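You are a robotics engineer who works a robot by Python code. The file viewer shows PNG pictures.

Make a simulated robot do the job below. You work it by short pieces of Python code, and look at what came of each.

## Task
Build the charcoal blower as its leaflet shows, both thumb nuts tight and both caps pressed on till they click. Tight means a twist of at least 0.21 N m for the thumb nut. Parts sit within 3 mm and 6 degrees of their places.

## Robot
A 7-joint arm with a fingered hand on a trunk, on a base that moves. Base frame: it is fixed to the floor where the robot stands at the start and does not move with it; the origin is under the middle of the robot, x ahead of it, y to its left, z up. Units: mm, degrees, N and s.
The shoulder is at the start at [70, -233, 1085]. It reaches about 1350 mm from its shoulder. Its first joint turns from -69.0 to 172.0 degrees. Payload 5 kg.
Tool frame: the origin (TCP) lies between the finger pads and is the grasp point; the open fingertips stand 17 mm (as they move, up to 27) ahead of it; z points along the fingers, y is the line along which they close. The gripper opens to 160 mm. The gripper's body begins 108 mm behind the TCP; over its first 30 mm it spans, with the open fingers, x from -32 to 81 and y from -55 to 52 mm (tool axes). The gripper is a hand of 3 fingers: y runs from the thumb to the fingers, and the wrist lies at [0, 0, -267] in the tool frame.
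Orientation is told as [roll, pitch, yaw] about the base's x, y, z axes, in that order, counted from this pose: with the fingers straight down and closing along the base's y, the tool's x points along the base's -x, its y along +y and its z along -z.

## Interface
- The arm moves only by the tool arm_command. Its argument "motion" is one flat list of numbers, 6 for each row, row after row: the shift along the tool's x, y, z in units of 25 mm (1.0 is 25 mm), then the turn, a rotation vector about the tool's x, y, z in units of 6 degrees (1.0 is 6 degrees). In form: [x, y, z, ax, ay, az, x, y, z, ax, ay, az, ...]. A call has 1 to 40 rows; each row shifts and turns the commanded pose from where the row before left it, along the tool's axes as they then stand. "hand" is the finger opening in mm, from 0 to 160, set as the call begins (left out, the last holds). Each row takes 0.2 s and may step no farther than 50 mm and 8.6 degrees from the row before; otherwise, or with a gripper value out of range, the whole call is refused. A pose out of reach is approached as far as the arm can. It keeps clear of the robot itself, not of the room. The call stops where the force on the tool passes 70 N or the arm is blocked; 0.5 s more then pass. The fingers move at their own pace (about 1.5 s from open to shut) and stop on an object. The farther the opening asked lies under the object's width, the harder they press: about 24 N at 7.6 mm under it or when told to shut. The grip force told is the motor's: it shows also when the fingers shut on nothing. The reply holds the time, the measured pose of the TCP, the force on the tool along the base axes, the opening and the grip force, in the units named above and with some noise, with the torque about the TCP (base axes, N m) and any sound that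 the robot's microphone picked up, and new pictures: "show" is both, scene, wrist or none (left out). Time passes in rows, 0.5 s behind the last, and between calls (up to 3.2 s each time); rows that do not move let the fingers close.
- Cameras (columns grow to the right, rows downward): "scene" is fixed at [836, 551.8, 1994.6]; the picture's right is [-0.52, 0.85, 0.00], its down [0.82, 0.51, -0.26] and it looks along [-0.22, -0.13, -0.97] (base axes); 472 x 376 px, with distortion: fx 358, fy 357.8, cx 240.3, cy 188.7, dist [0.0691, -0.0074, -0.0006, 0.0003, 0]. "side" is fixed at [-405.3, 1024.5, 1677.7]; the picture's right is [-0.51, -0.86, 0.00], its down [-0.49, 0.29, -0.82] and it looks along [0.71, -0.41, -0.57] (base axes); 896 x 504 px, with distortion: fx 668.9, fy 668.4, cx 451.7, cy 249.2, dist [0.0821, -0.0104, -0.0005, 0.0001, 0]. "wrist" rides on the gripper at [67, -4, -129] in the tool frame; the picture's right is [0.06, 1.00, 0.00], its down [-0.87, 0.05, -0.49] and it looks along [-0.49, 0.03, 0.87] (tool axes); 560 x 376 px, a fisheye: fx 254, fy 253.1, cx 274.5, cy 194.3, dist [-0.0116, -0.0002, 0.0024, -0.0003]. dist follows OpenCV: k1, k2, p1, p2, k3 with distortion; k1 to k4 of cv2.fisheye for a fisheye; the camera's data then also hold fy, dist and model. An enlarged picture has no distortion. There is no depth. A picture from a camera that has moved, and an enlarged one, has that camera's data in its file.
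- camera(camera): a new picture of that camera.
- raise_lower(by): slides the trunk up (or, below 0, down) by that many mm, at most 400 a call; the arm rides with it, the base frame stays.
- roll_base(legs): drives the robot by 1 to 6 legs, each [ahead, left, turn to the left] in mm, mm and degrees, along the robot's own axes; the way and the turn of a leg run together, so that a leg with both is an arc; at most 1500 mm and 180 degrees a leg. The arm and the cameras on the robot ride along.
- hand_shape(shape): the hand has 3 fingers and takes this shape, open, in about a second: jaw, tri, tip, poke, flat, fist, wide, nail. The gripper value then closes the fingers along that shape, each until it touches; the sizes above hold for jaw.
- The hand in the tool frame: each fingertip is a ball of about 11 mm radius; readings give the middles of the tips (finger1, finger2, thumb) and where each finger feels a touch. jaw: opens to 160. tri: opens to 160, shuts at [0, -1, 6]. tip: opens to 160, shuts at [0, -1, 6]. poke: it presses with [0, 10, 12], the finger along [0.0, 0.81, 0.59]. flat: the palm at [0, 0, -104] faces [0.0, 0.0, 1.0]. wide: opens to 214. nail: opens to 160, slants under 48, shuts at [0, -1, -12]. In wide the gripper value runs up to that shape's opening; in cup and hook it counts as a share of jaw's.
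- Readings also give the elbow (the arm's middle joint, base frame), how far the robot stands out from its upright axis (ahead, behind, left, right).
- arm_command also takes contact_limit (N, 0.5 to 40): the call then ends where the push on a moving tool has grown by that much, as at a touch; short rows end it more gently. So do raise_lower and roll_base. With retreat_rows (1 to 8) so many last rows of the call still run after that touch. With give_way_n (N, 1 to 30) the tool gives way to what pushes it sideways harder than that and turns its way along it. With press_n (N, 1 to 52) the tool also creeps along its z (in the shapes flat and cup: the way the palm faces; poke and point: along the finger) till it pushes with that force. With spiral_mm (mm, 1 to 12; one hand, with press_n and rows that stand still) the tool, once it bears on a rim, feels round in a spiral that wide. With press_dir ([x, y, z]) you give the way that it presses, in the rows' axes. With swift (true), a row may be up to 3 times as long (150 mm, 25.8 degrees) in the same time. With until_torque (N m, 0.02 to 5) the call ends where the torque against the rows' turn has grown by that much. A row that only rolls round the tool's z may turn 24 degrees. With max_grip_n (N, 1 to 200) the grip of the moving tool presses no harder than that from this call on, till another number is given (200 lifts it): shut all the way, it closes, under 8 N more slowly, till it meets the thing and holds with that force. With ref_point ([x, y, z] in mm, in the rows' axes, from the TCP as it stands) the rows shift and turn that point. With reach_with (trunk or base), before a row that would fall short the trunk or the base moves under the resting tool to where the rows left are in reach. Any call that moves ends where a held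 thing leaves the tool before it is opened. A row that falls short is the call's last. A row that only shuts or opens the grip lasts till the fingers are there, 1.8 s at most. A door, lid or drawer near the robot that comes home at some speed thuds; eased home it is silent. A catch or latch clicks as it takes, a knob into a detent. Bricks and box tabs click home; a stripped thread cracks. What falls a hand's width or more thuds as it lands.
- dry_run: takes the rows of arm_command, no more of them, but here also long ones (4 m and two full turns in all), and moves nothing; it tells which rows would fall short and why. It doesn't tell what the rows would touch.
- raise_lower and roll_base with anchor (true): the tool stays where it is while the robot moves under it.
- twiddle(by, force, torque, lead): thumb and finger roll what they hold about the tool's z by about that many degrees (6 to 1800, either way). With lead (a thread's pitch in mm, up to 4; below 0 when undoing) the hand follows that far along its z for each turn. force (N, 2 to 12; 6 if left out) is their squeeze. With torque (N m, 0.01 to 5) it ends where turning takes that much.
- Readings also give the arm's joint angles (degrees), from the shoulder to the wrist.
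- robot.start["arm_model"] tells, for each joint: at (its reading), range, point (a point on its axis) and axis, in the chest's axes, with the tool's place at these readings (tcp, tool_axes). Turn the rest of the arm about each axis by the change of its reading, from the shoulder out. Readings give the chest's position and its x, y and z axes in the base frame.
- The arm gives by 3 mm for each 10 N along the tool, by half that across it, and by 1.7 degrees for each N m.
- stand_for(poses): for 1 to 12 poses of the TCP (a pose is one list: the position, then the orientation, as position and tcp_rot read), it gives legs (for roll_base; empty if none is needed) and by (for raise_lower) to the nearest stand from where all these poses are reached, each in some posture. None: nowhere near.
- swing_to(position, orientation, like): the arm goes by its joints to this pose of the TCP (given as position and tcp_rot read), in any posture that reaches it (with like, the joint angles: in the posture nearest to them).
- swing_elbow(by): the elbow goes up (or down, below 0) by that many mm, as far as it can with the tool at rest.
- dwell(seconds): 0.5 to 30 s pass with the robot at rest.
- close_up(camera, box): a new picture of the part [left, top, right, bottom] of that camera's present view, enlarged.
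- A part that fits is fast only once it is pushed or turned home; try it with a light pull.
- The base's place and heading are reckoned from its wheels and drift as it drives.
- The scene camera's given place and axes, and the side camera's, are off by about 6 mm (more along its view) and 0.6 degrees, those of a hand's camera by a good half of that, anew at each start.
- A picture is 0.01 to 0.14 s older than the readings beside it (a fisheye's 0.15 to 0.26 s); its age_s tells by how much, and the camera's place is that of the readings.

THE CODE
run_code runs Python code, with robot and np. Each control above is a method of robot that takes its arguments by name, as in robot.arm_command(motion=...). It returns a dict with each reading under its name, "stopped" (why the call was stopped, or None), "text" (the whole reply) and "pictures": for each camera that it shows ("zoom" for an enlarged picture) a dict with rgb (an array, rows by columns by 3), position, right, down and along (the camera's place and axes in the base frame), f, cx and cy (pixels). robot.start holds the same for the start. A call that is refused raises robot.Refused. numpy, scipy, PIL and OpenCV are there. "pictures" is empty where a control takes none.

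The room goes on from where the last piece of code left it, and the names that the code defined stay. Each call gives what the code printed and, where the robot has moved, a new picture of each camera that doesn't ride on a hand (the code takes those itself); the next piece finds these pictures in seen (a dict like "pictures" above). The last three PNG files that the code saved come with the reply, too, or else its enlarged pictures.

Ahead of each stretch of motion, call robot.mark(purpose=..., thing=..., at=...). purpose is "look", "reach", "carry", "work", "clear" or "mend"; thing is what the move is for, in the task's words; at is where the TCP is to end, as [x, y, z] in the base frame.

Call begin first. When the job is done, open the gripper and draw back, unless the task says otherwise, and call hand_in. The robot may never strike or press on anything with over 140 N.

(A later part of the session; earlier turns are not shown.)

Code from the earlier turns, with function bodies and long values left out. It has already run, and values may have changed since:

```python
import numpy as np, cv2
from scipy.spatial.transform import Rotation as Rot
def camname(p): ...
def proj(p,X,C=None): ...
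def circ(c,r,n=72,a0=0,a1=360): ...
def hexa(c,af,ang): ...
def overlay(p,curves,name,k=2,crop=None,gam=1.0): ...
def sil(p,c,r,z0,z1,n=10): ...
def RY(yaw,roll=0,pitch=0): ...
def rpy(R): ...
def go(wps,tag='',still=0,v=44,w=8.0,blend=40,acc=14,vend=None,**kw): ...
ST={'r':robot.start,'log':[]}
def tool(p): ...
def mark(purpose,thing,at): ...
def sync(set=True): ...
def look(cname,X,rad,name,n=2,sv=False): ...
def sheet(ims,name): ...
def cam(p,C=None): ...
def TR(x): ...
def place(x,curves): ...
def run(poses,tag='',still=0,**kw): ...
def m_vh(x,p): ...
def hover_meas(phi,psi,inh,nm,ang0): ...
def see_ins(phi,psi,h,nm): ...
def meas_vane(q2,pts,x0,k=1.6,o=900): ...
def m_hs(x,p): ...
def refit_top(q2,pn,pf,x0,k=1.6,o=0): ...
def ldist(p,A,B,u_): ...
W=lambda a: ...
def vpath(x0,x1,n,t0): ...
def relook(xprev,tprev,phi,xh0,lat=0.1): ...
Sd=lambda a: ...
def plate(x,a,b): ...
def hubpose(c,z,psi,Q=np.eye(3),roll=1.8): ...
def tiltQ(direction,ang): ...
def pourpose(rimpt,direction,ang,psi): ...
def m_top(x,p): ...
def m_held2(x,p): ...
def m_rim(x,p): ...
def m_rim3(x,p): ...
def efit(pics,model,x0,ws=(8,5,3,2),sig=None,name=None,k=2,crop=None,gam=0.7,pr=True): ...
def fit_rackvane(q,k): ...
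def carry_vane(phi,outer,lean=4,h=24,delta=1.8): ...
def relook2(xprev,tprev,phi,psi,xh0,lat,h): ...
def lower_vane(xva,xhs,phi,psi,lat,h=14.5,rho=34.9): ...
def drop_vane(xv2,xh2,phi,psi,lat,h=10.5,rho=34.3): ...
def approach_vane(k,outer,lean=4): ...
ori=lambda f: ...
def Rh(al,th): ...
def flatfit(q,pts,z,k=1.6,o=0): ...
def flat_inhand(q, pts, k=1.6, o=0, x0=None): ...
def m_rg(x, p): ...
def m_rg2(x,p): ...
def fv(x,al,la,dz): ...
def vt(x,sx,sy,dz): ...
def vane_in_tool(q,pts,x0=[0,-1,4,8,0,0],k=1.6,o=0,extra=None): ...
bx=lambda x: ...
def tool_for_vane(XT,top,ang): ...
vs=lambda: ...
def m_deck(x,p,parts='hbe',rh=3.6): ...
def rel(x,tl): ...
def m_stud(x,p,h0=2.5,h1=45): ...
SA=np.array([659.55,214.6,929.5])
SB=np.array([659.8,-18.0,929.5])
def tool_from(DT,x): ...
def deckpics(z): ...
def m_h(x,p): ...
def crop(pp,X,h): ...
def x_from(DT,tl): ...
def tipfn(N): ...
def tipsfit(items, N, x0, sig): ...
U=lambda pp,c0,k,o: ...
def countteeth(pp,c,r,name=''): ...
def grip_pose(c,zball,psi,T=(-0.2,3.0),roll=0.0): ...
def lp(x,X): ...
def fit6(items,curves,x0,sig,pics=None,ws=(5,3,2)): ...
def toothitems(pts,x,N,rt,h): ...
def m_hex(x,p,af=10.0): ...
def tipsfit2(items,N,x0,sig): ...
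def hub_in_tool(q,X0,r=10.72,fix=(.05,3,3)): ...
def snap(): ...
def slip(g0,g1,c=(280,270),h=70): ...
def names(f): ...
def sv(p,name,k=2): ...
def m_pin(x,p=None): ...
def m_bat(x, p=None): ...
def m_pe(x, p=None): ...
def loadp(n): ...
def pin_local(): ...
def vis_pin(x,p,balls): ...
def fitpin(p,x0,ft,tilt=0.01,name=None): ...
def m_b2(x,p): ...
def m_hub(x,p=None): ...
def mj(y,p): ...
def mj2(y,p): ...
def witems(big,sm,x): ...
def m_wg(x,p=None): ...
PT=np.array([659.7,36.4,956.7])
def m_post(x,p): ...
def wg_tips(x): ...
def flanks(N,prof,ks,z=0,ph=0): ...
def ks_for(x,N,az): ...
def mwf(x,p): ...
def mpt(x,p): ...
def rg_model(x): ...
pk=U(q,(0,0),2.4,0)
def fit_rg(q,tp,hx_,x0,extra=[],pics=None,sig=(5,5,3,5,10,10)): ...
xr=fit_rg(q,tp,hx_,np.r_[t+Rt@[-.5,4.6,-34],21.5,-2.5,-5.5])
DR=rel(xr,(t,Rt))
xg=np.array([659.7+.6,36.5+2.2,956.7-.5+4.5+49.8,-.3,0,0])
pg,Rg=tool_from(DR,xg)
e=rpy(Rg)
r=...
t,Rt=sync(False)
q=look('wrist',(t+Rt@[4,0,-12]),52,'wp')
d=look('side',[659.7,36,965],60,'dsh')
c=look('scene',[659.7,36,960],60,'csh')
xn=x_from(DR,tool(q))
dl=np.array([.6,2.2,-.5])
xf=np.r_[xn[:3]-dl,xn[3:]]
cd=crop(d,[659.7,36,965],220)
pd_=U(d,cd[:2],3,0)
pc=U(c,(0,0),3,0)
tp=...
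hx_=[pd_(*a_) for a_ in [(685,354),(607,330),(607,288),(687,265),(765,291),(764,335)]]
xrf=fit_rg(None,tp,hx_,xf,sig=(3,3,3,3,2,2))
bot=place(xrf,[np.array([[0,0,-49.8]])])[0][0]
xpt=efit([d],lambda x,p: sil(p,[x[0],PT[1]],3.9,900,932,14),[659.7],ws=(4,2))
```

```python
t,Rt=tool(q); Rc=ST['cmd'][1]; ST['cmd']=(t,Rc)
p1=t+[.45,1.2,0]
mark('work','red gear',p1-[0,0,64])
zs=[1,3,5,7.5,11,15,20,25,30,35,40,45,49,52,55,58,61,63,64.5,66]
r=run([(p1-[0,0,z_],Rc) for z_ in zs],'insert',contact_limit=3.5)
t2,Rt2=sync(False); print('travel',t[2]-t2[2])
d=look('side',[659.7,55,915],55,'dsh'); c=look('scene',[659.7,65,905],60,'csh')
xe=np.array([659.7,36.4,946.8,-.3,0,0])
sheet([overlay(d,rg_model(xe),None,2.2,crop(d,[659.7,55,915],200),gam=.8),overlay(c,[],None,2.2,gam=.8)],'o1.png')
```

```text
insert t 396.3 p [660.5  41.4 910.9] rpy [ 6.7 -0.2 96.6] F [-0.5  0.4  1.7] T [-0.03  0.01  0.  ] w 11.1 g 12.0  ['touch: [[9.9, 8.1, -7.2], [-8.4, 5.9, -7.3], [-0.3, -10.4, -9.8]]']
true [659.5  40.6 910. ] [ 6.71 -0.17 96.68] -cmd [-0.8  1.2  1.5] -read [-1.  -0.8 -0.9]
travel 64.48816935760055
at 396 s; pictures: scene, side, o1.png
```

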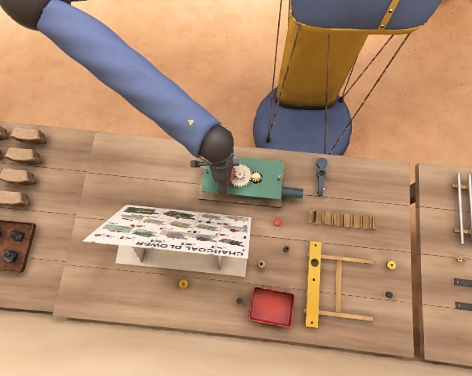

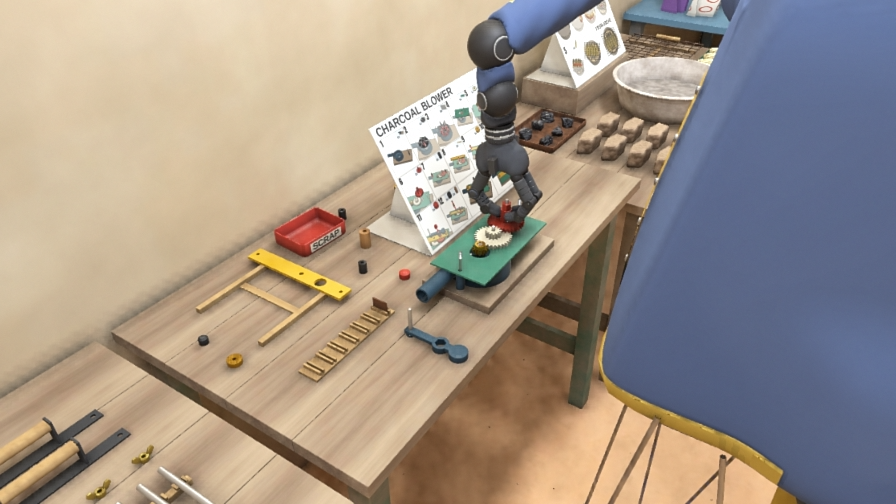

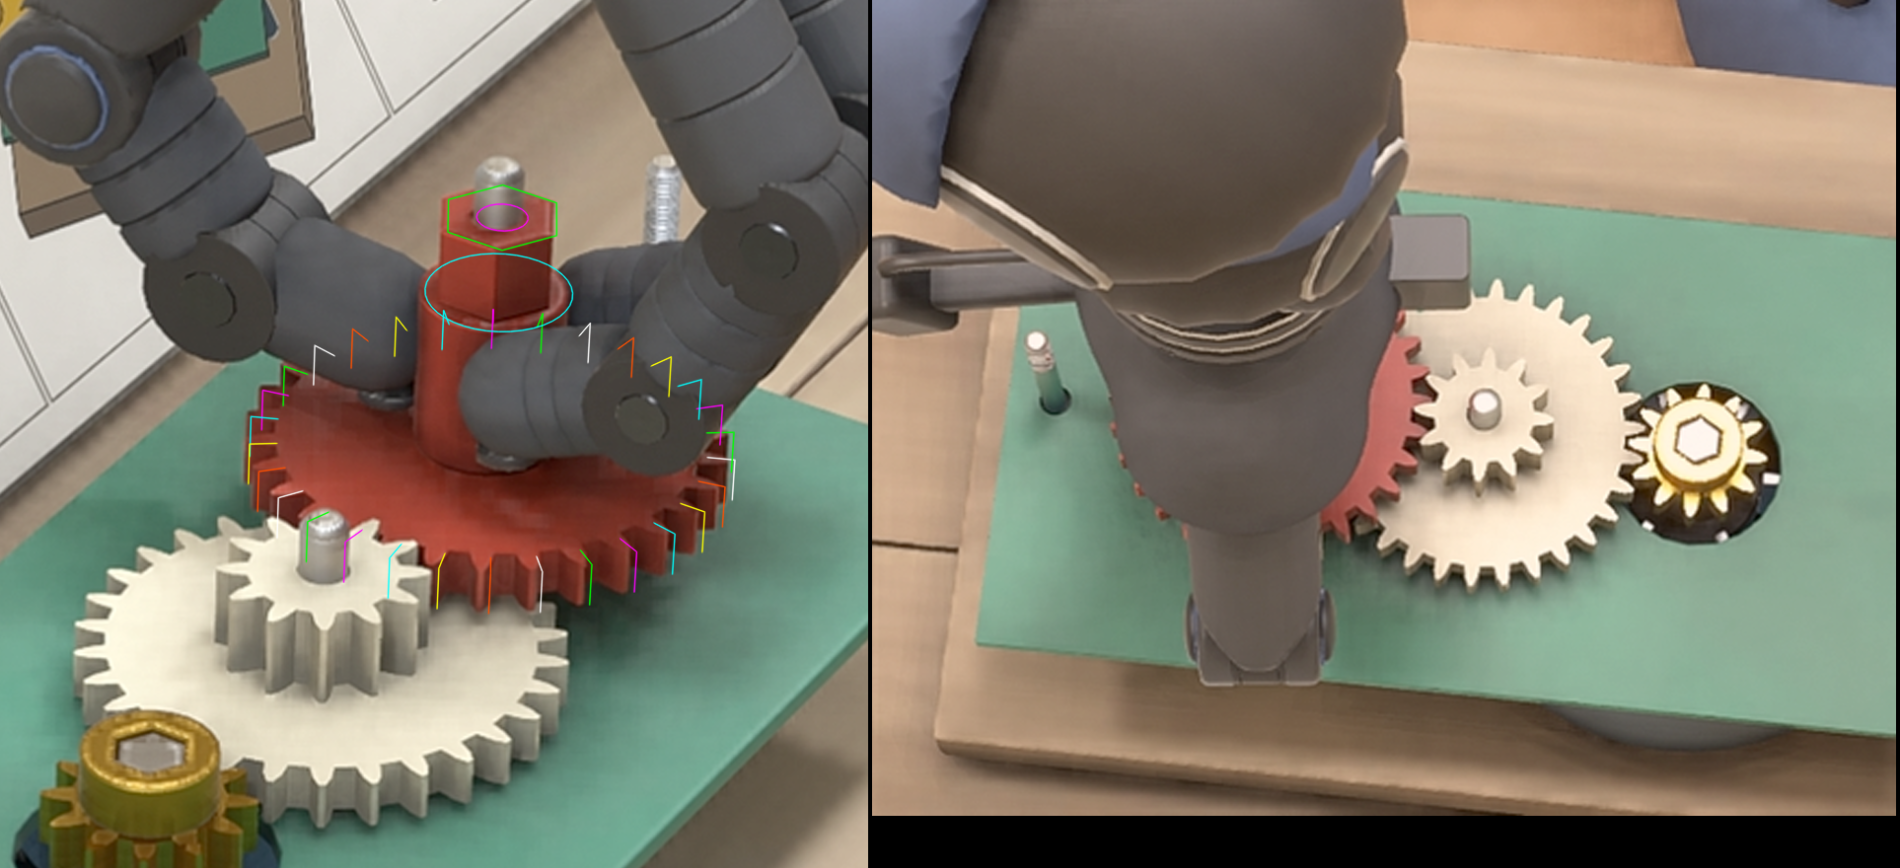

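```python
def m_cyl(x,p,r,h,rb=None,z0=821.5):
    c_=np.array([x[0],x[1],x[2]])
    L=[circ(c_-[0,0,.3],r,36) if True else None]+sil(p,c_,r,x[2]-h+2,x[2]-2,8)
    if rb: L.append(circ(c_,rb,20))
    return L
ims=[];SP={}
for nm,X in (('s1',[873.8,261.4,845.9]),('s2',[1047.4,128.7,845.9])):
    d=look('side',X,45,'d'+nm); c=look('scene',X,45,'c'+nm)
    x=efit([d,c],lambda x,p:m_cyl(x,p,x[3],24.4,x[4]),X+[7.5,3.4],ws=(4,3,2),sig=[5,5,5,2,2]); SP[nm]=x
    ims.append([overlay(p,m_cyl(x,p,x[3],24.4,x[4]),None,2.6,crop(p,x[:3],160),.6) for p in(d,c)])
sheet(ims[0],'o1.png');sheet(ims[1],'o2.png')
```

```text
fit [873.38 262.01 846.54   8.78   3.43] n 144 med 0.48 inl 0.9
fit [1047.74  128.53  845.64    8.7     3.37] n 142 med 0.4 inl 0.85
at 396 s; pictures: o1.png, o2.png
```

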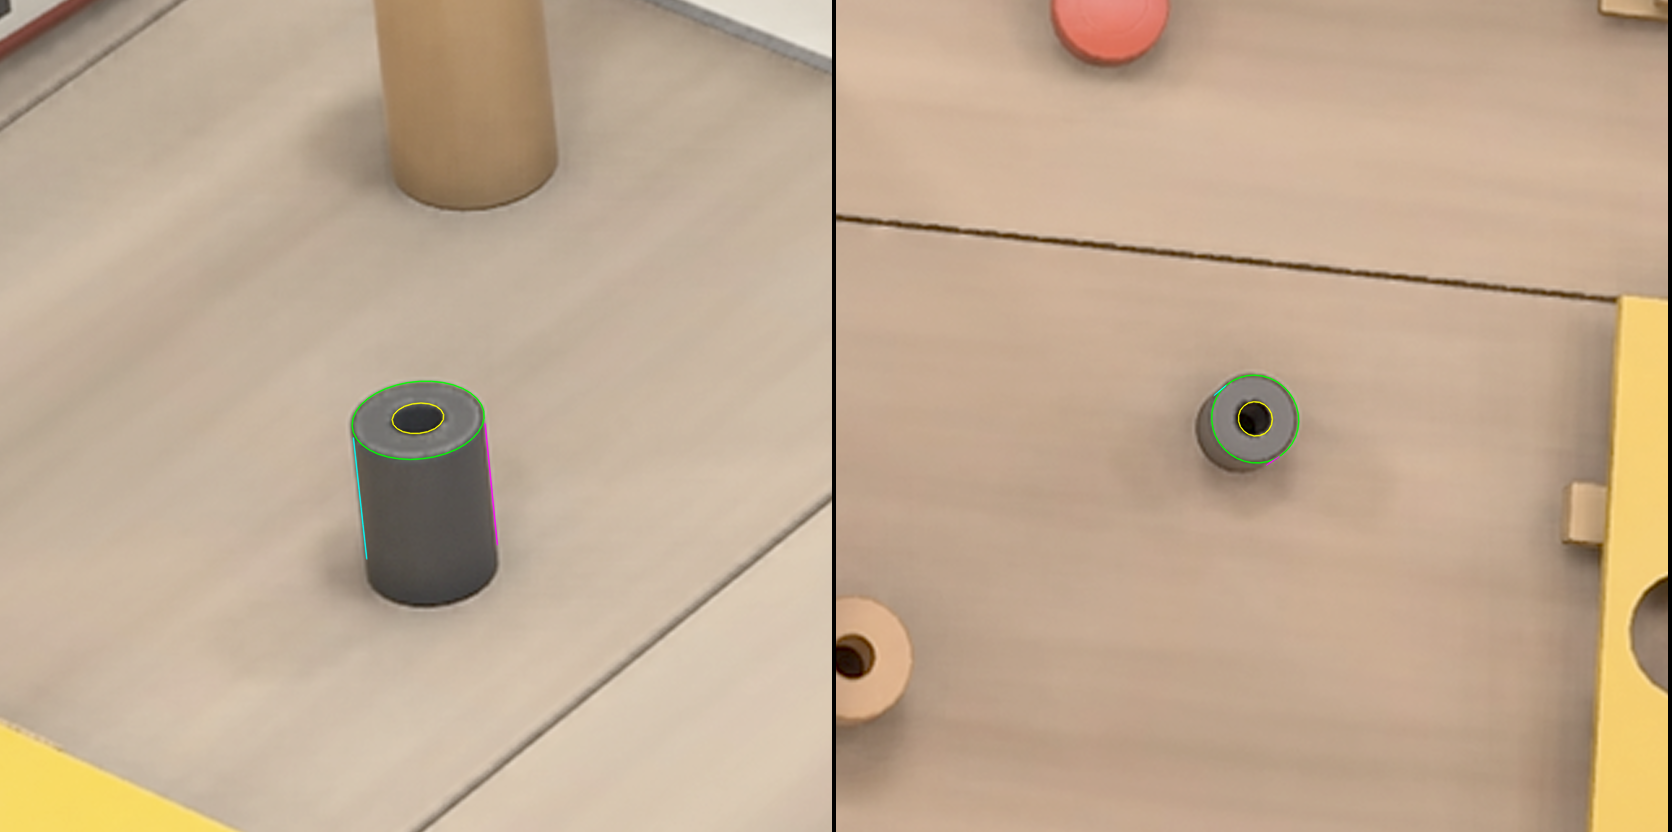

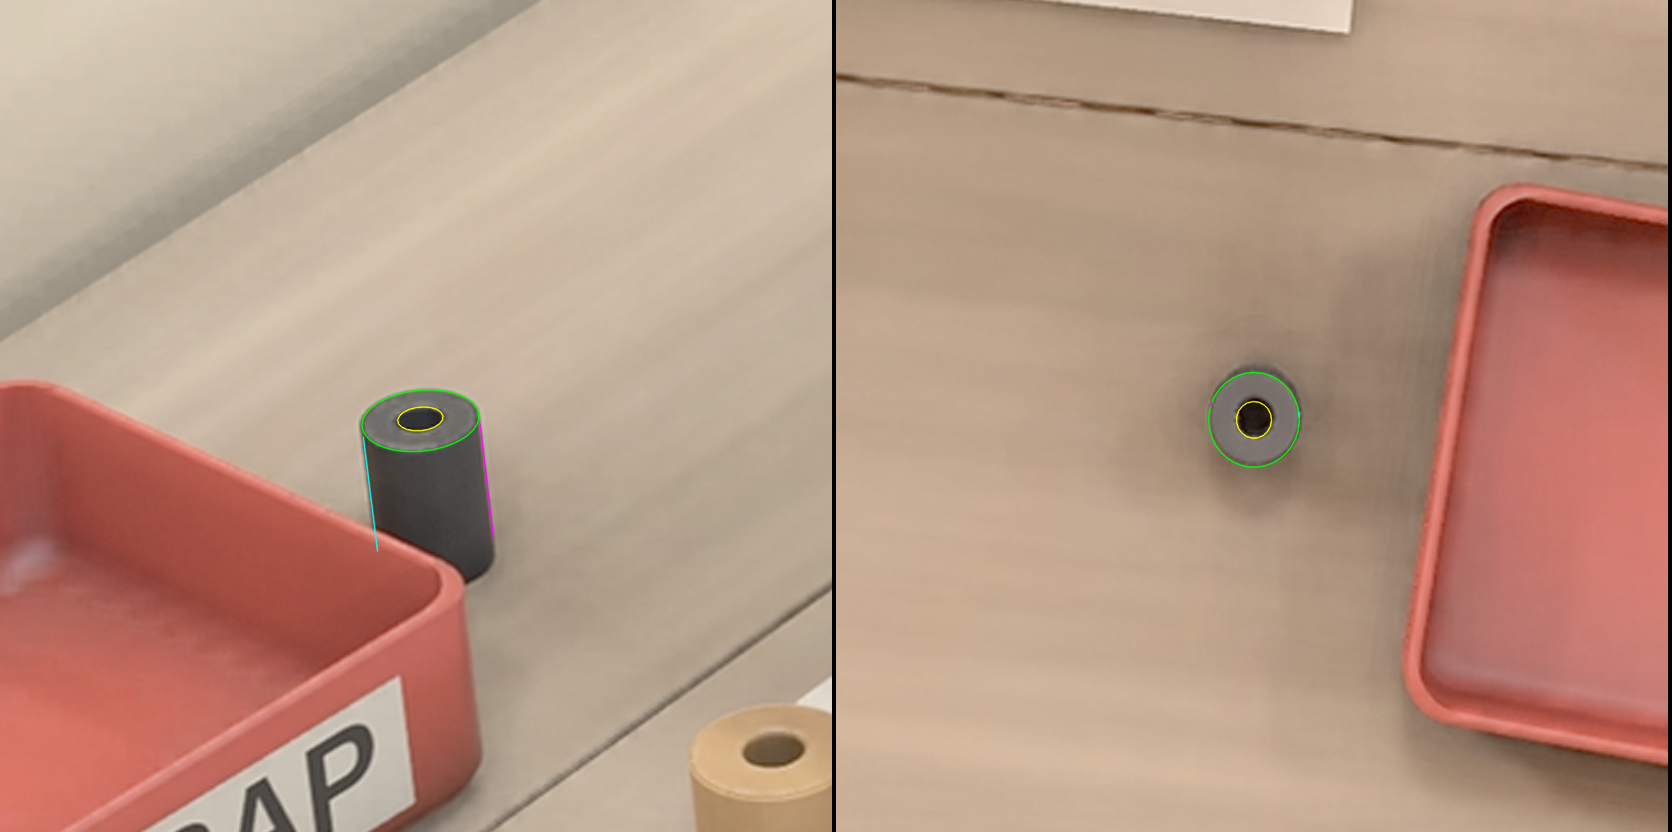

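```python
p0,R0_=ST['cmd']
mark('clear','red gear',p0+[0,0,60])
r=run([],'release',still=1,hand=27)
Rs=RY(90); ps_=SP['s1'][:3]+[1.0,2.8,-1.2]-Rs@[0,2.6,-19]
mark('reach','spacer',ps_)
r=go([(p0+[0,0,70],RY(96.6,6)),([740,190,975],RY(93,2)),(ps_+[0,0,70],Rs),(ps_,Rs)],'tospacer',v=42,blend=[14,60,36],vend=5,still=1)
t,Rt=sync(False)
q=look('wrist',t+Rt@[0,2,-14],30,'wp')
def m_spw(x,p): 
    return place(x,[circ([0,0,-.3],8.75,36),circ([0,0,0],3.4,20)])
xs=efit([q],m_spw,np.r_[t+Rt@[0,2.6,-19],0,0,0],ws=(22,12,6,3,2),sig=[5,5,1,.01,.01,.01],name='o1.png',k=1.6)
print((xs[:3]-t)@Rt)
d2=look('side',[659.7,55,915],55,'dsh'); c2=look('scene',[659.7,65,905],60,'csh')
sheet([overlay(d2,rg_model(xe),None,2.2,crop(d2,[659.7,55,915],200),gam=.8),overlay(c2,rg_model(xe),None,2.2,gam=.8)],'o2.png')
```

```text
release t 397.6 p [660.6  39.9 908.9] rpy [ 6.7 -0.3 96.6] F [ 0.5 -0.8  0.5] T [0.01 0.03 0.01] w 25.9 g 0.1  ['mean force: [-0.47, 0.25, 0.48]']
tospacer t 401.2 p [877.6 266.5 828. ] rpy [ 0.   0.  90.4] F [-0.2 -0.1  0.6] T [-0.02 -0.    0.  ] w 25.7 g 0.0  []
true [877.8 265.1 827.8] [-0.02  0.03 90.37] -cmd [0.8 0.3 1.4] -read [ 0.2 -1.4 -0.2]
fit [874.93 262.44 845.86   0.     0.     0.  ] n 56 med 0.38 inl 0.82
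[  2.65275167   2.85650659 -18.09789675]
at 401 s; pictures: scene, side, o1.png, o2.png
```

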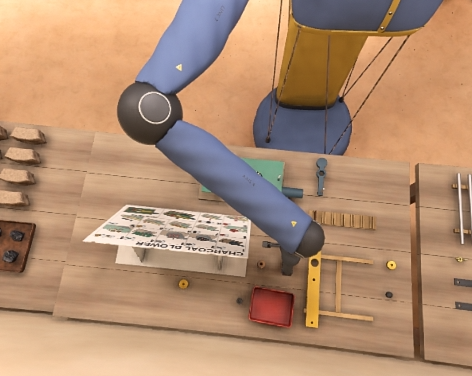

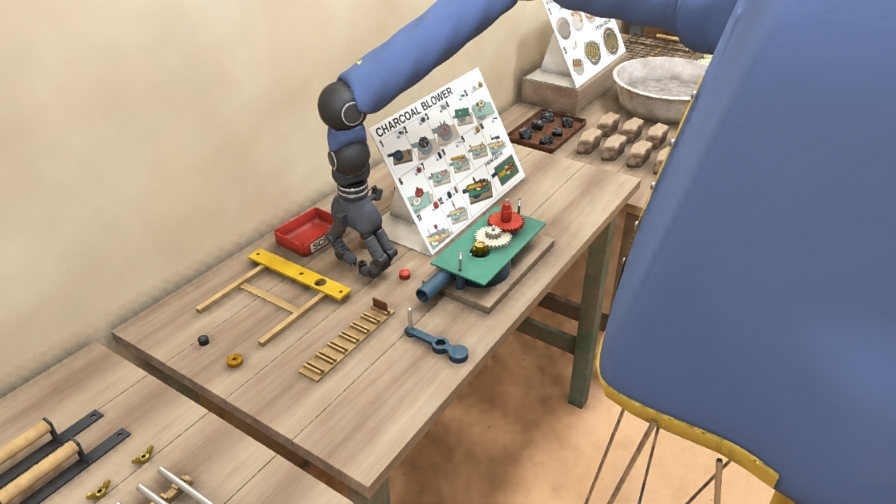

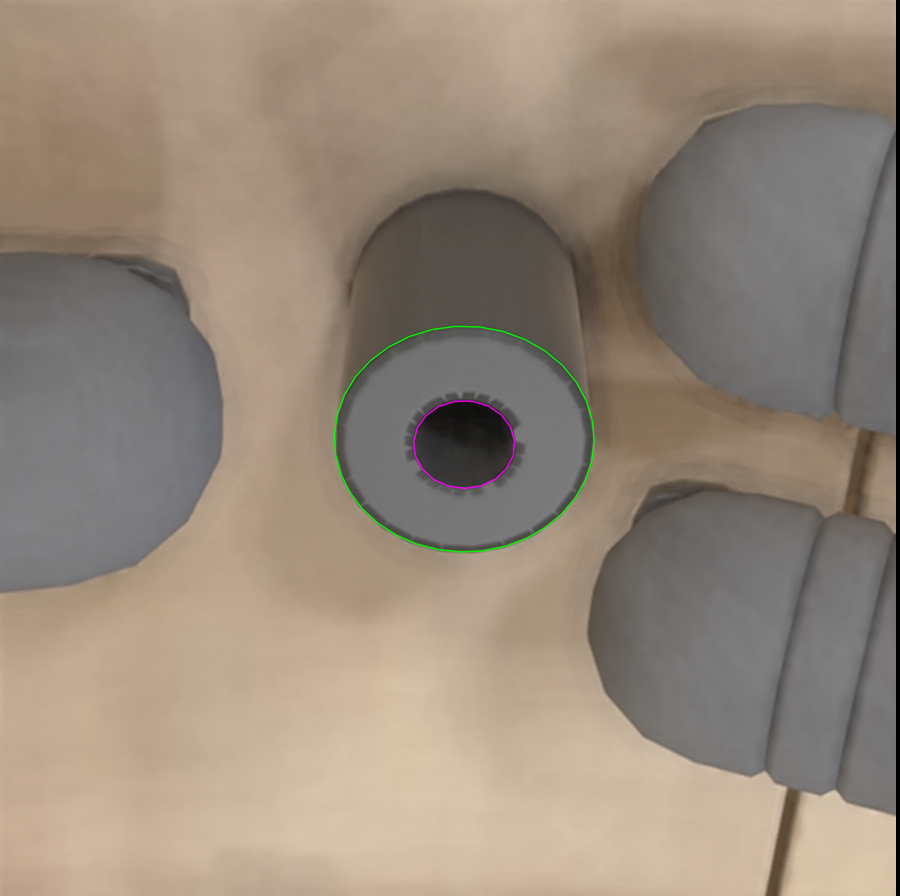

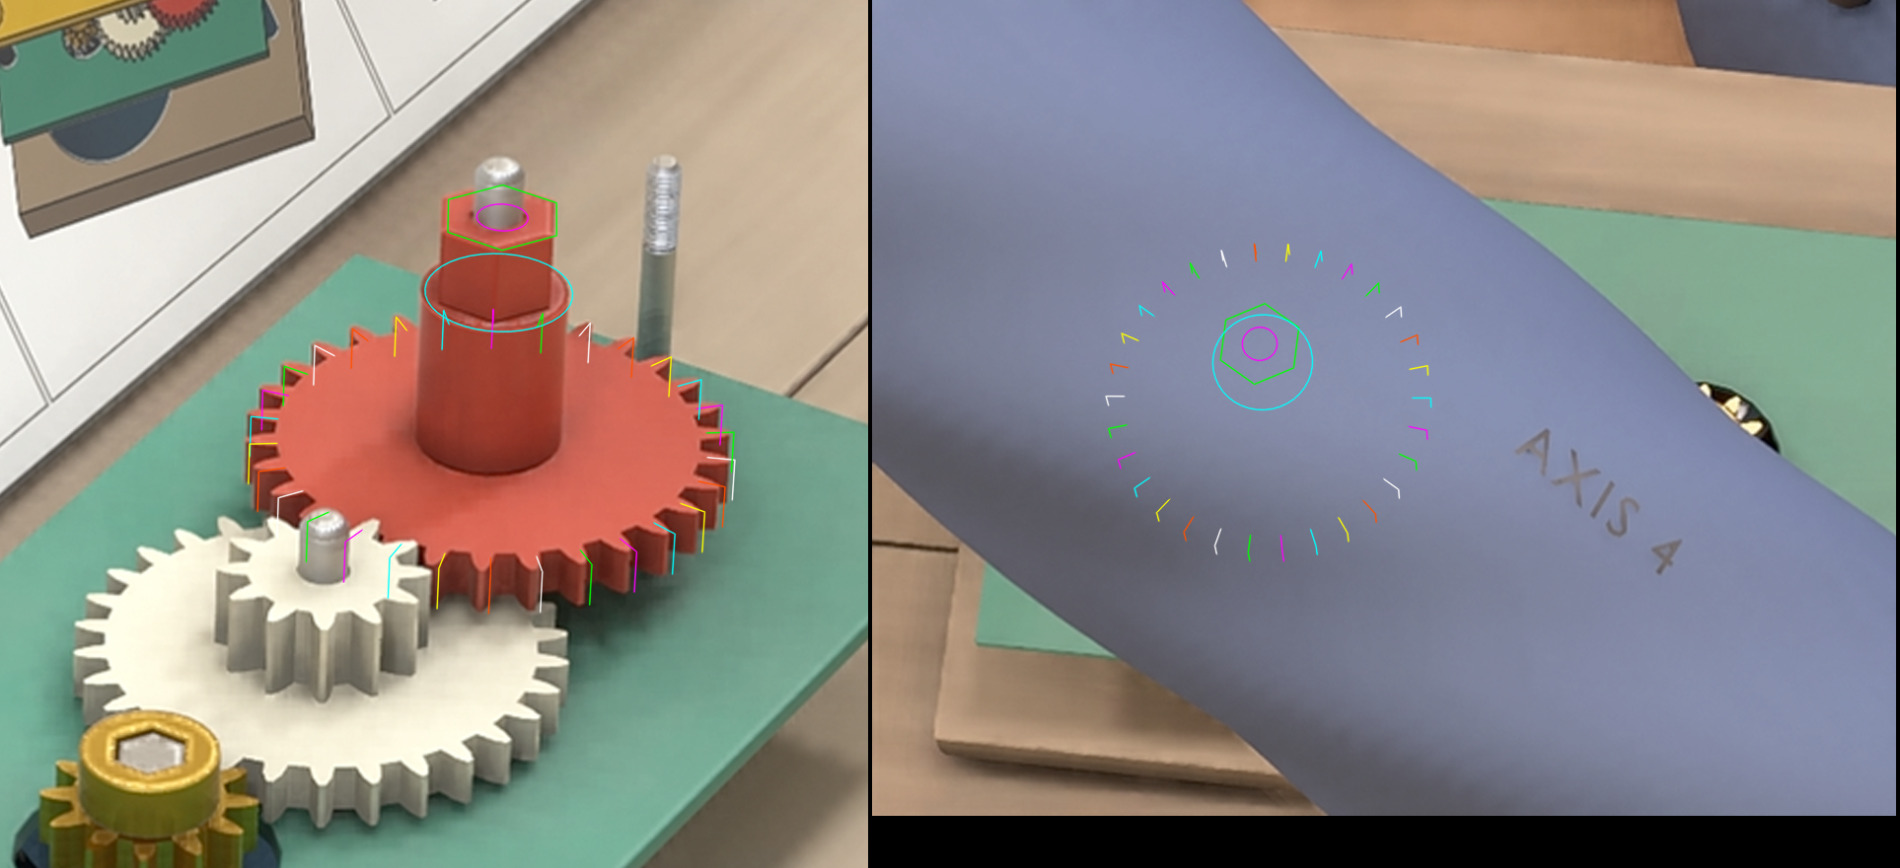

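```python
def m_spw2(x,p):
    t_,R_=TR(x);C=(cam(p)[0]-t_)@R_;az=np.degrees(np.arctan2(C[1],C[0]))
    return place(x,[circ([0,0,-.35],x[6],36),circ([0,0,-.3],3.4,20),circ([0,0,-24.4],x[6],16,az-55,az+55)])
xs=efit([q],m_spw2,np.r_[xs,8.75],ws=(6,3,2),sig=[5,5,3,.01,.01,.01,1]); e=(xs[:3]-t)@Rt; print(e)
ST['cmd']=(t,ST['cmd'][1])
p1=t+Rt@[e[0]+.1,e[1]-2.7,0]
r=run([(t+(p1-t)*.7,ST['cmd'][1]),(p1,ST['cmd'][1])],'close',still=4,hand=0,max_grip_n=5)
print(r['fingertips'])
g0,z0=snap()
mark('carry','spacer',[660,215,892])
r=run([(ST['cmd'][0]+[0,0,z_],ST['cmd'][1]) for z_ in(3,9)],'test')
g1,z1=snap(); t,Rt=tool(z1)
c0=proj(z1,t+Rt@[0,2.7,-18])[0].round().astype(int); print(c0)
print(slip(g0,g1,tuple(c0),45), r['fingertips'])
q=look('wrist',t+Rt@[0,2,-14],30,'wp'); d=look('side',t+[0,0,8],30,'dp')
xs=efit([q],m_spw2,np.r_[t+Rt@[0,2.7,-18],0,0,0,xs[6]],ws=(14,8,4,2),sig=[5,5,1,.01,5,5,.01]);print((xs[:3]-t)@Rt)
sheet([overlay(q,m_spw2(xs,q),None,1.6,gam=.7),overlay(d,[],None,2.6,crop(d,t+[0,0,8],170),.6)],'o1.png')
```

```text
fit [874.95 262.41 846.17  -0.     0.    -0.     8.64] n 72 med 0.25 inl 0.93
[  2.67522048   2.84035126 -18.40967755]
close t 402.7 p [878.  264.3 828.6] rpy [ 0.   0.  90.4] F [ 0.2 -0.1  0.8] T [-0.   -0.01  0.01] w 5.1 g 3.6  ['mean force: [0.0, 0.22, 0.27]', 'touch: [[7.5, 6.2, -12.3], [-7.5, 7.0, -10.0], [-1.3, -5.9, -12.8]]']
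[[15.3, 10.9, -11.1], [-14.8, 13.3, -10.7], [-0.6, -16.1, -12.6]]
test t 403.5 p [877.2 263.1 837.2] rpy [-0.1  0.  90.4] F [ 0.5 -0.4  0.8] T [ 0.01  0.   -0.01] w 4.7 g 3.8  ['touch: [[7.3, 7.1, -12.0], [-7.9, 7.2, -10.9], [-0.2, -5.8, -13.2]]']
[273 373]
(12.75, 2.12, 0.99) [[15.3, 10.9, -11.1], [-14.8, 13.3, -10.7], [-0.6, -16.1, -12.6]]
fit [875.42 262.44 857.76  -0.    -1.48  -2.71   8.64] n 59 med 0.21 inl 0.95
[  0.3990467    2.50153989 -20.44021635]
at 404 s; pictures: scene, side, o1.png
```

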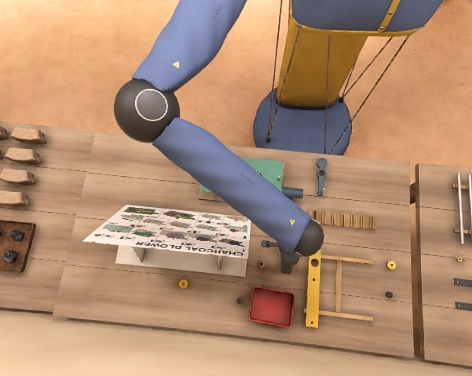

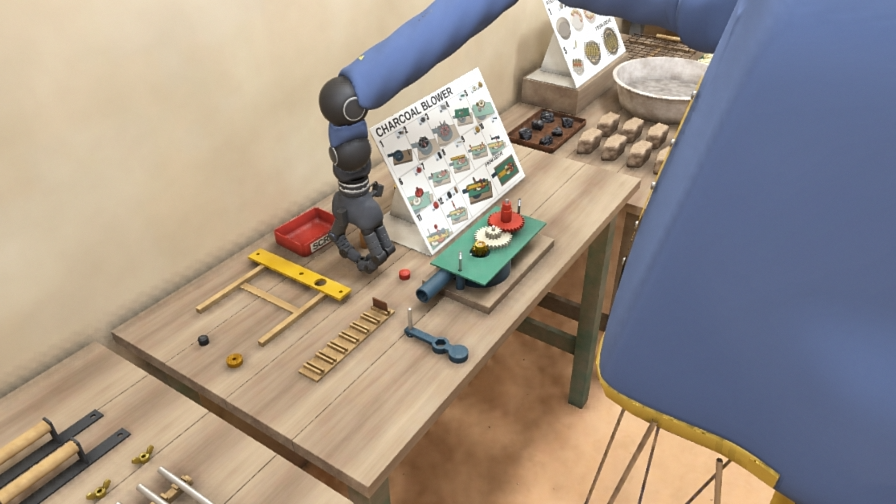

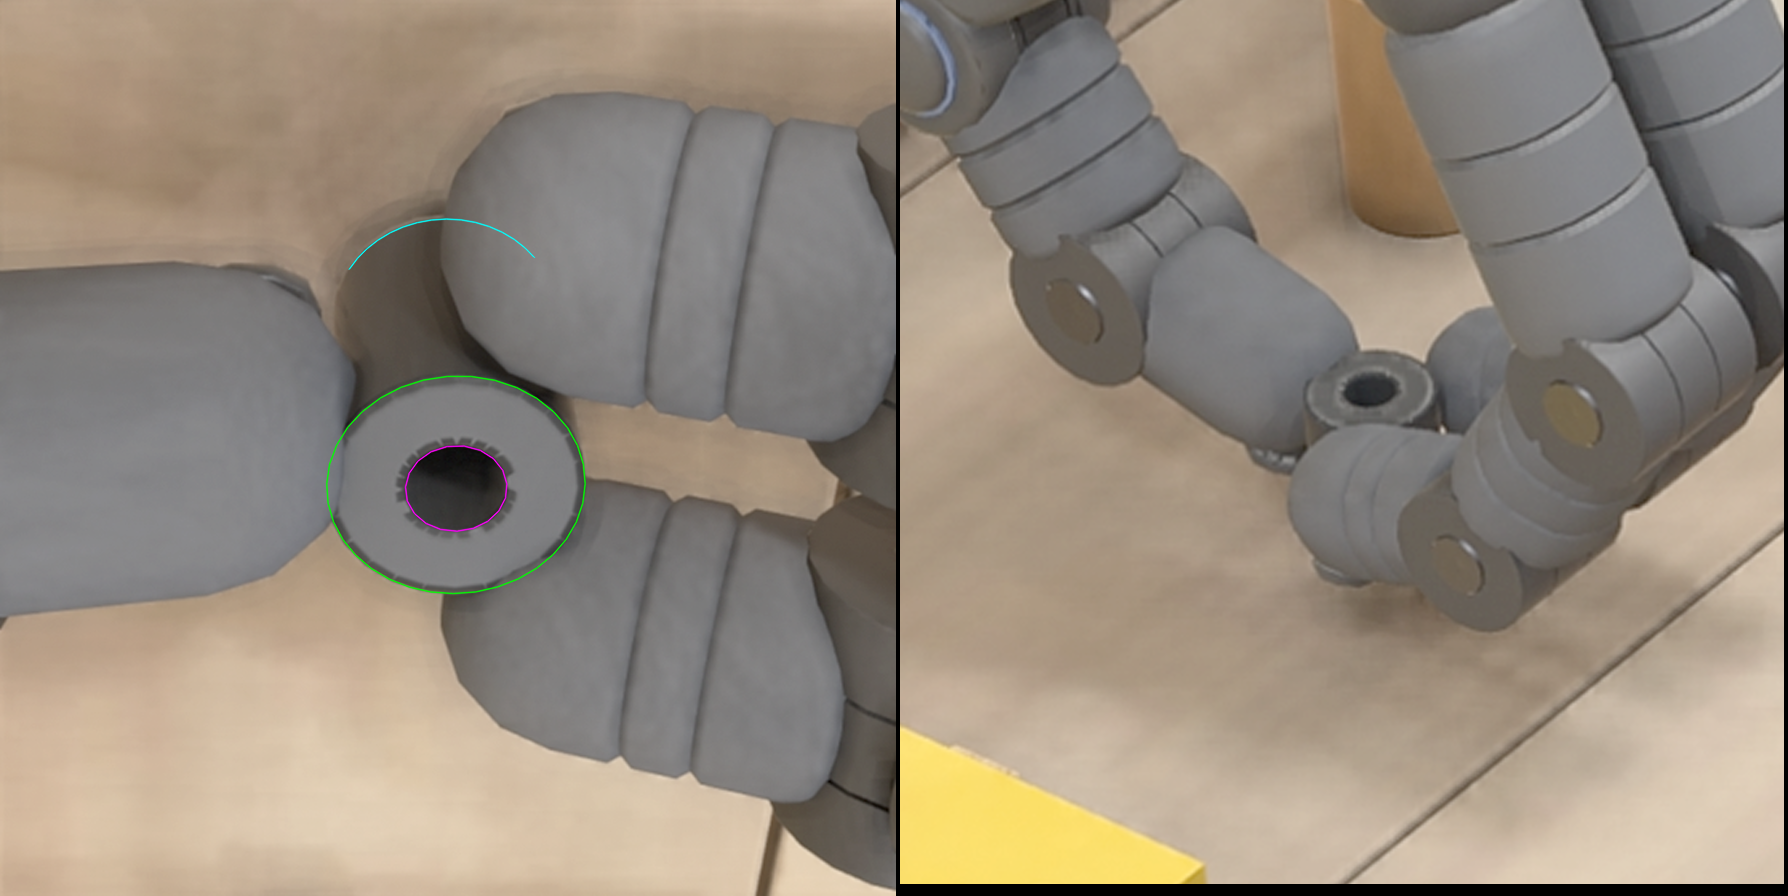

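```python
def fit_sp(q,x0,sz=.01,ws=(6,3,2),pr=True):
    t,Rt=tool(q)
    def mod(y,p):
        return m_spw2(np.r_[t+Rt@y[:3],0,y[3],y[4],8.64],p)
    y=efit([q],mod,np.r_[(x0[:3]-t)@Rt,x0[4:6]],ws=ws,sig=[5,5,sz,5,5],pr=pr)
    return np.r_[t+Rt@y[:3],0,y[3],y[4]]
xs=fit_sp(q,np.r_[t+Rt@[-.6,2.5,-18.6],0,-1.5,-2.7])
DS=rel(xs,(t,Rt)); ST['cmd']=(t,ST['cmd'][1])
print(SA,SB)
STA=np.array([659.55,214.6,929.5]); STB=np.array([659.8,-18.0,929.5])
xg=np.r_[STA+[.8,2.2,-.8+24.4+7],15,0,0]
pg,Rg=tool_from(DS,xg); print(pg,rpy(Rg))
pa=pg-Rg@[14,0,0]*[1,1,0]
mark('carry','spacer',pg-[0,0,51])
r=go([(t+[-15,-2,85],RY(93)),(pa+[50,8,16],Rg),(pa,Rg)],'carry',v=40,blend=[45,30],acc=10,vend=5,still=1)
print(r['fingertips'])
t,Rt=sync(False)
q=look('wrist',t+Rt@[8,2,0],35,'wp'); d=look('side',STA+[0,6,12],30,'dp'); c=look('scene',STA+[0,6,12],30,'cp')
xn=fit_sp(q,x_from(DS,tool(q)),ws=(10,5,3,2))
sheet([overlay(q,m_spw2(np.r_[xn,8.64],q)+[circ(STA+[.8,2.2,-.8],1.7,16)],None,1.8,gam=.7),overlay(d,[],None,2.6,crop(d,STA+[0,6,12],170),.6)],'o1.png')
```

```text
fit [ -0.62   2.42 -18.6   -0.51  -4.78] n 53 med 0.52 inl 0.74
[659.55 214.6  929.5 ] [659.8 -18.  929.5]
[661.31981539 216.61080117 941.35953886] [  4.69319193  -0.55753269 105.23828223]
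carry t 406.4 p [656.7 229.8 940.3] rpy [  4.6  -0.6 105.2] F [ 0.2 -0.2 -0.4] T [-0.02 -0.    0.01] w 4.3 g 3.1  ['touch: [[6.7, 7.4, -12.1], [-8.8, 6.5, -9.0], [-1.6, -5.9, -12.8]]']
[[15.3, 10.9, -11.1], [-14.8, 13.3, -10.7], [-0.6, -16.1, -12.6]]
true [658.  229.4 940.1] [  4.61  -0.5  105.14] -cmd [ 0.4 -0.7 -1.2] -read [ 1.3 -0.3 -0.2]
fit [ -0.57   2.61 -18.6    0.13  -1.12] n 56 med 0.57 inl 0.7
at 406 s; pictures: scene, side, o1.png
```

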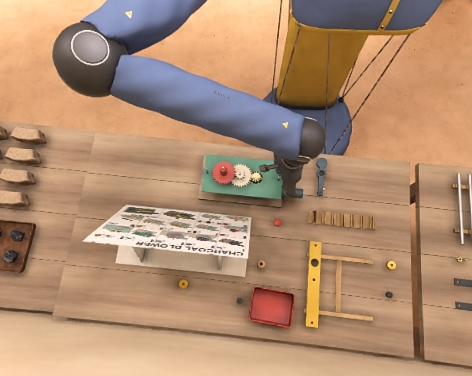

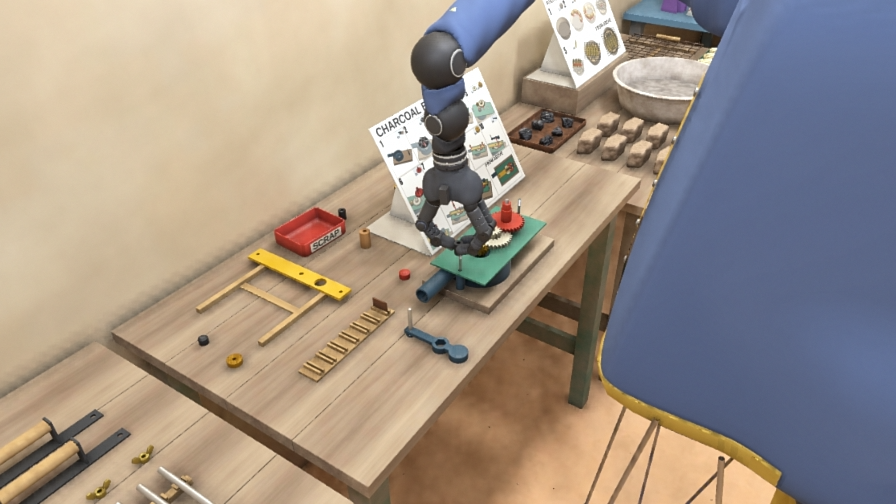

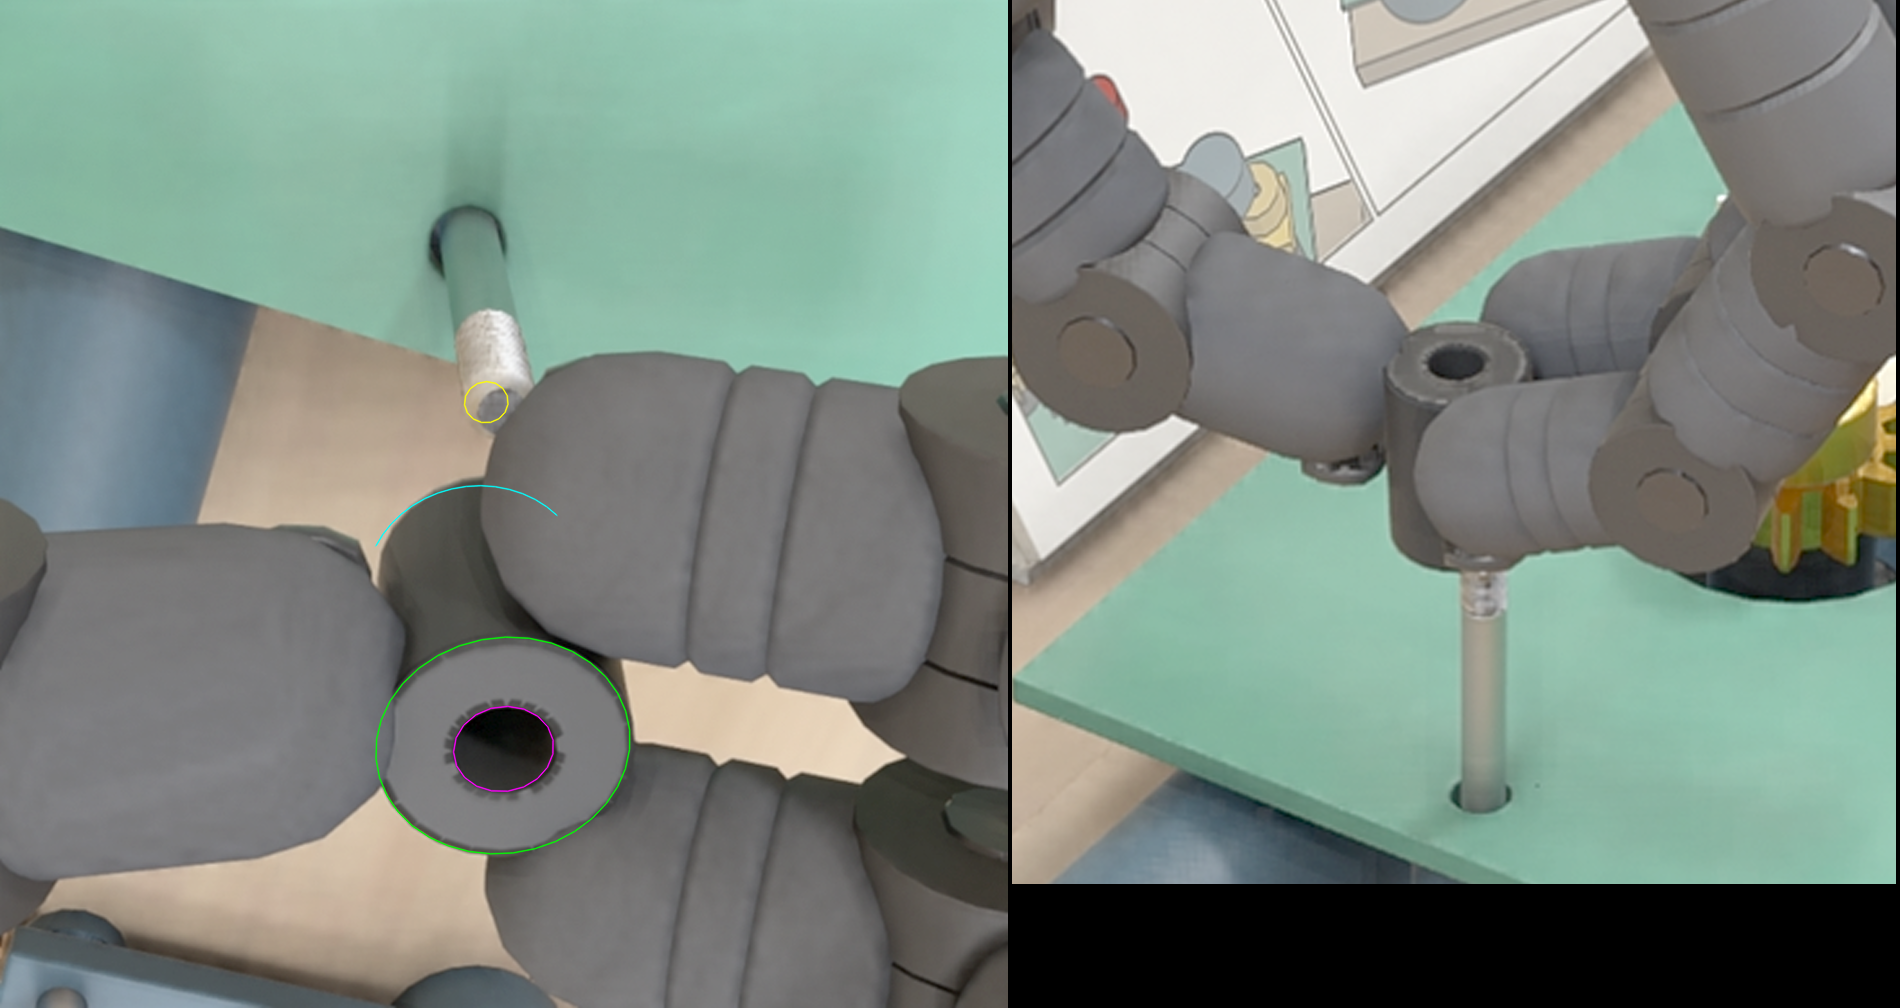

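```python
def azim(p,x):
    t_,R_=TR(x);C=(cam(p)[0]-t_)@R_;return np.degrees(np.arctan2(C[1],C[0]))
def lsil(p,x,r,z0,z1,side,n=8):
    t_,R_=TR(x);C=(cam(p)[0]-t_)@R_;a_=np.arctan2(C[1],C[0])+side*np.arccos(r/np.hypot(*C[:2]))
    return place(x,[np.stack([np.full(n,r*np.cos(a_)),np.full(n,r*np.sin(a_)),np.linspace(z0,z1,n)],-1)])[0]
def joint_sp(q,d,xn,ST_,d0,name='o1.png',sb=(-75,-10),zs=(890,926)):
    def mj(y,p):
        xx=np.r_[y[:3],0,y[3:5]]
        if camname(p)=='wrist':
            az=azim(p,xx)
            return place(xx,[circ([0,0,-.35],8.64,36),circ([0,0,-.3],3.4,20),circ([0,0,-24.2],8.64,14,az+5,az+70)])+sil(p,ST_+y[5:8],3,zs[0]+y[7],zs[1]+y[7],14)+[circ(ST_+y[5:8],1.75,10,az+10,az+150)]
        xx[:3]-=y[5:8];az=azim(p,xx)
        return place(xx,[circ([0,0,-.35],8.64,30,az-330,az-60),circ([0,0,-.3],3.4,20),circ([0,0,-24.2],8.64,10,az+sb[0],az+sb[1])])+[lsil(p,xx,8.64,-22,-3,-1,12)]
    y=efit([q,d],mj,np.r_[xn[:3],xn[4:6],d0],ws=(7,4,3,2),sig=[2,2,.7,3,3,3,3,1.5],name=name,k=2.6,crop=[(150,90,410,500),crop(d,ST_+[0,6,12],130)])
    xx=np.r_[y[:3],0,y[3:5]];b=place(xx,[np.array([[0,0,-24.4]])])[0][0]
    print('bottom-stud',(b-ST_-y[5:8]).round(2),'tilt',y[3:5].round(2));return xx,y[5:8]
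xj,dj=joint_sp(q,d,xn,STA,[0,2.2,-.8])
```

```text
fit [657.12 228.71 960.37  -1.87   0.6    0.07   1.79   1.74] n 145 med 0.6 inl 0.71
bottom-stud [-2.75 11.52  4.74] tilt [-1.87  0.6 ]
at 406 s; pictures: o1.png
```

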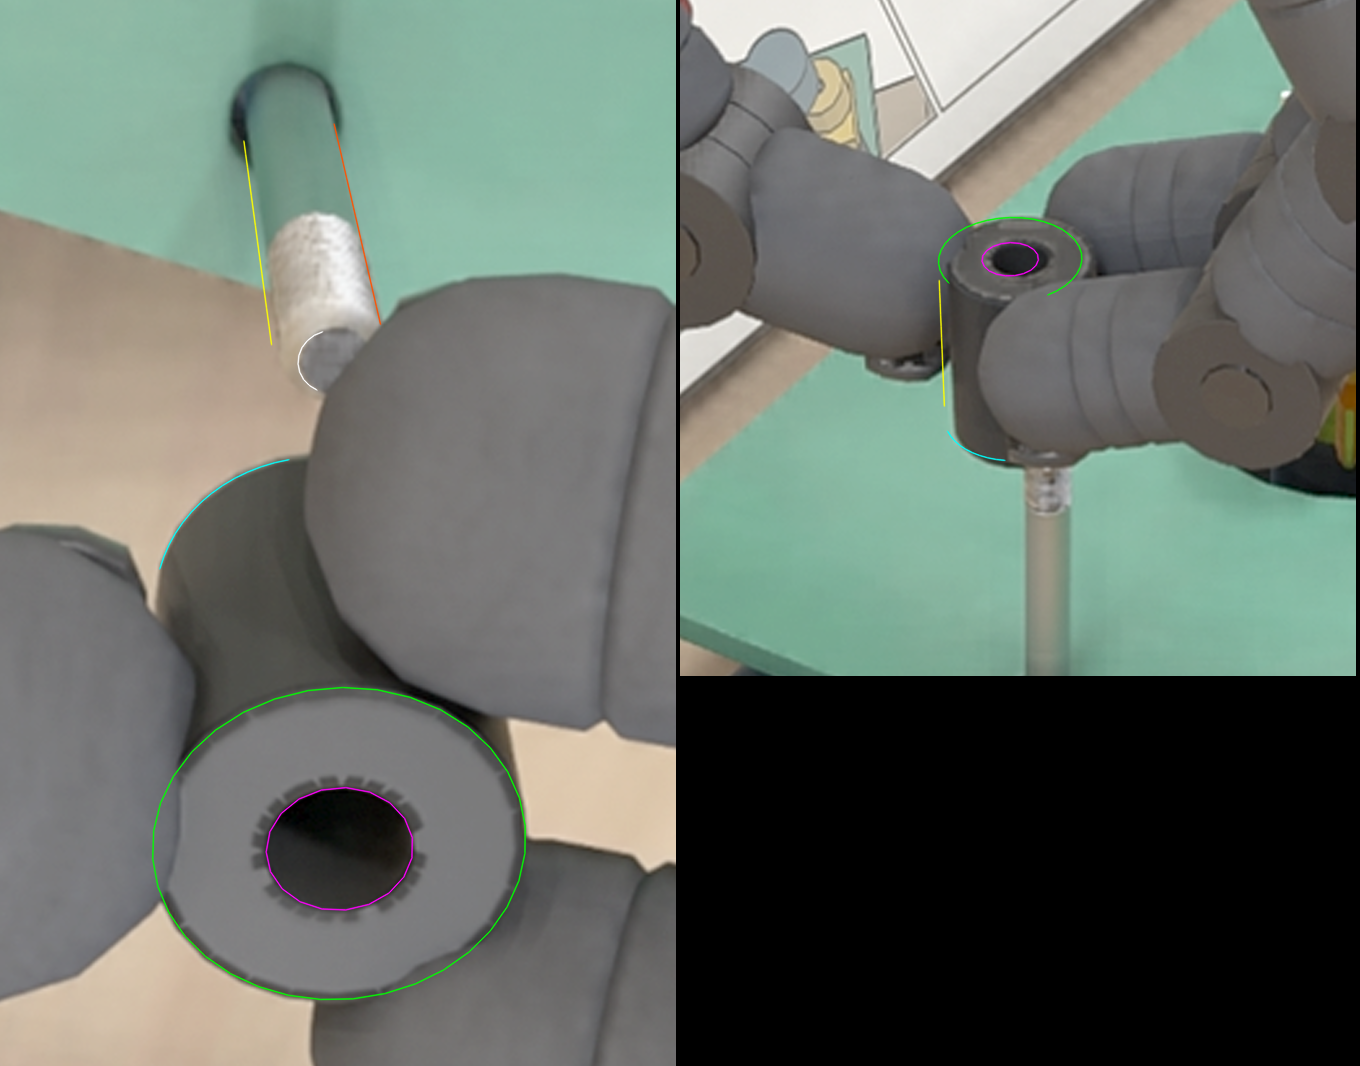

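```python
xst=efit([d],lambda x,p: sil(p,[x[0],STA[1]],3,888,910,14),[659.55],ws=(5,3,2))
def ms(y,p):
    xx=np.r_[y[:3],0,y[3:5]];az=azim(p,xx)
    return place(xx,[circ([0,0,-.35],8.64,30,az-300,az-30),circ([0,0,-.3],3.4,20),circ([0,0,-24.2],8.64,10,az-75,az-10)])+[lsil(p,xx,8.64,-22,-3,-1,12)]
x0=np.r_[xj[:3]-dj+[-1.2,-.6,0],0,0]
ys=efit([d],ms,x0,ws=(4,3,2),sig=[2,1,1,3,3])
im=overlay(d,ms(ys,d)+sil(d,[xst[0],STA[1]],3,888,928,14),None,4,crop(d,STA+[0,6,6],130),.6)
im2=overlay(c,[circ(STA,3,16),circ(ys[:3],8.64,30)],None,3,crop(c,STA+[0,6,6],170),.6)
sheet([im,im2],'o1.png')
```

```text
fit [659.73] n 28 med 0.75 inl 1.0
fit [656.02 226.32 958.72  -0.82   0.36] n 68 med 0.46 inl 0.88
at 406 s; pictures: o1.png
```

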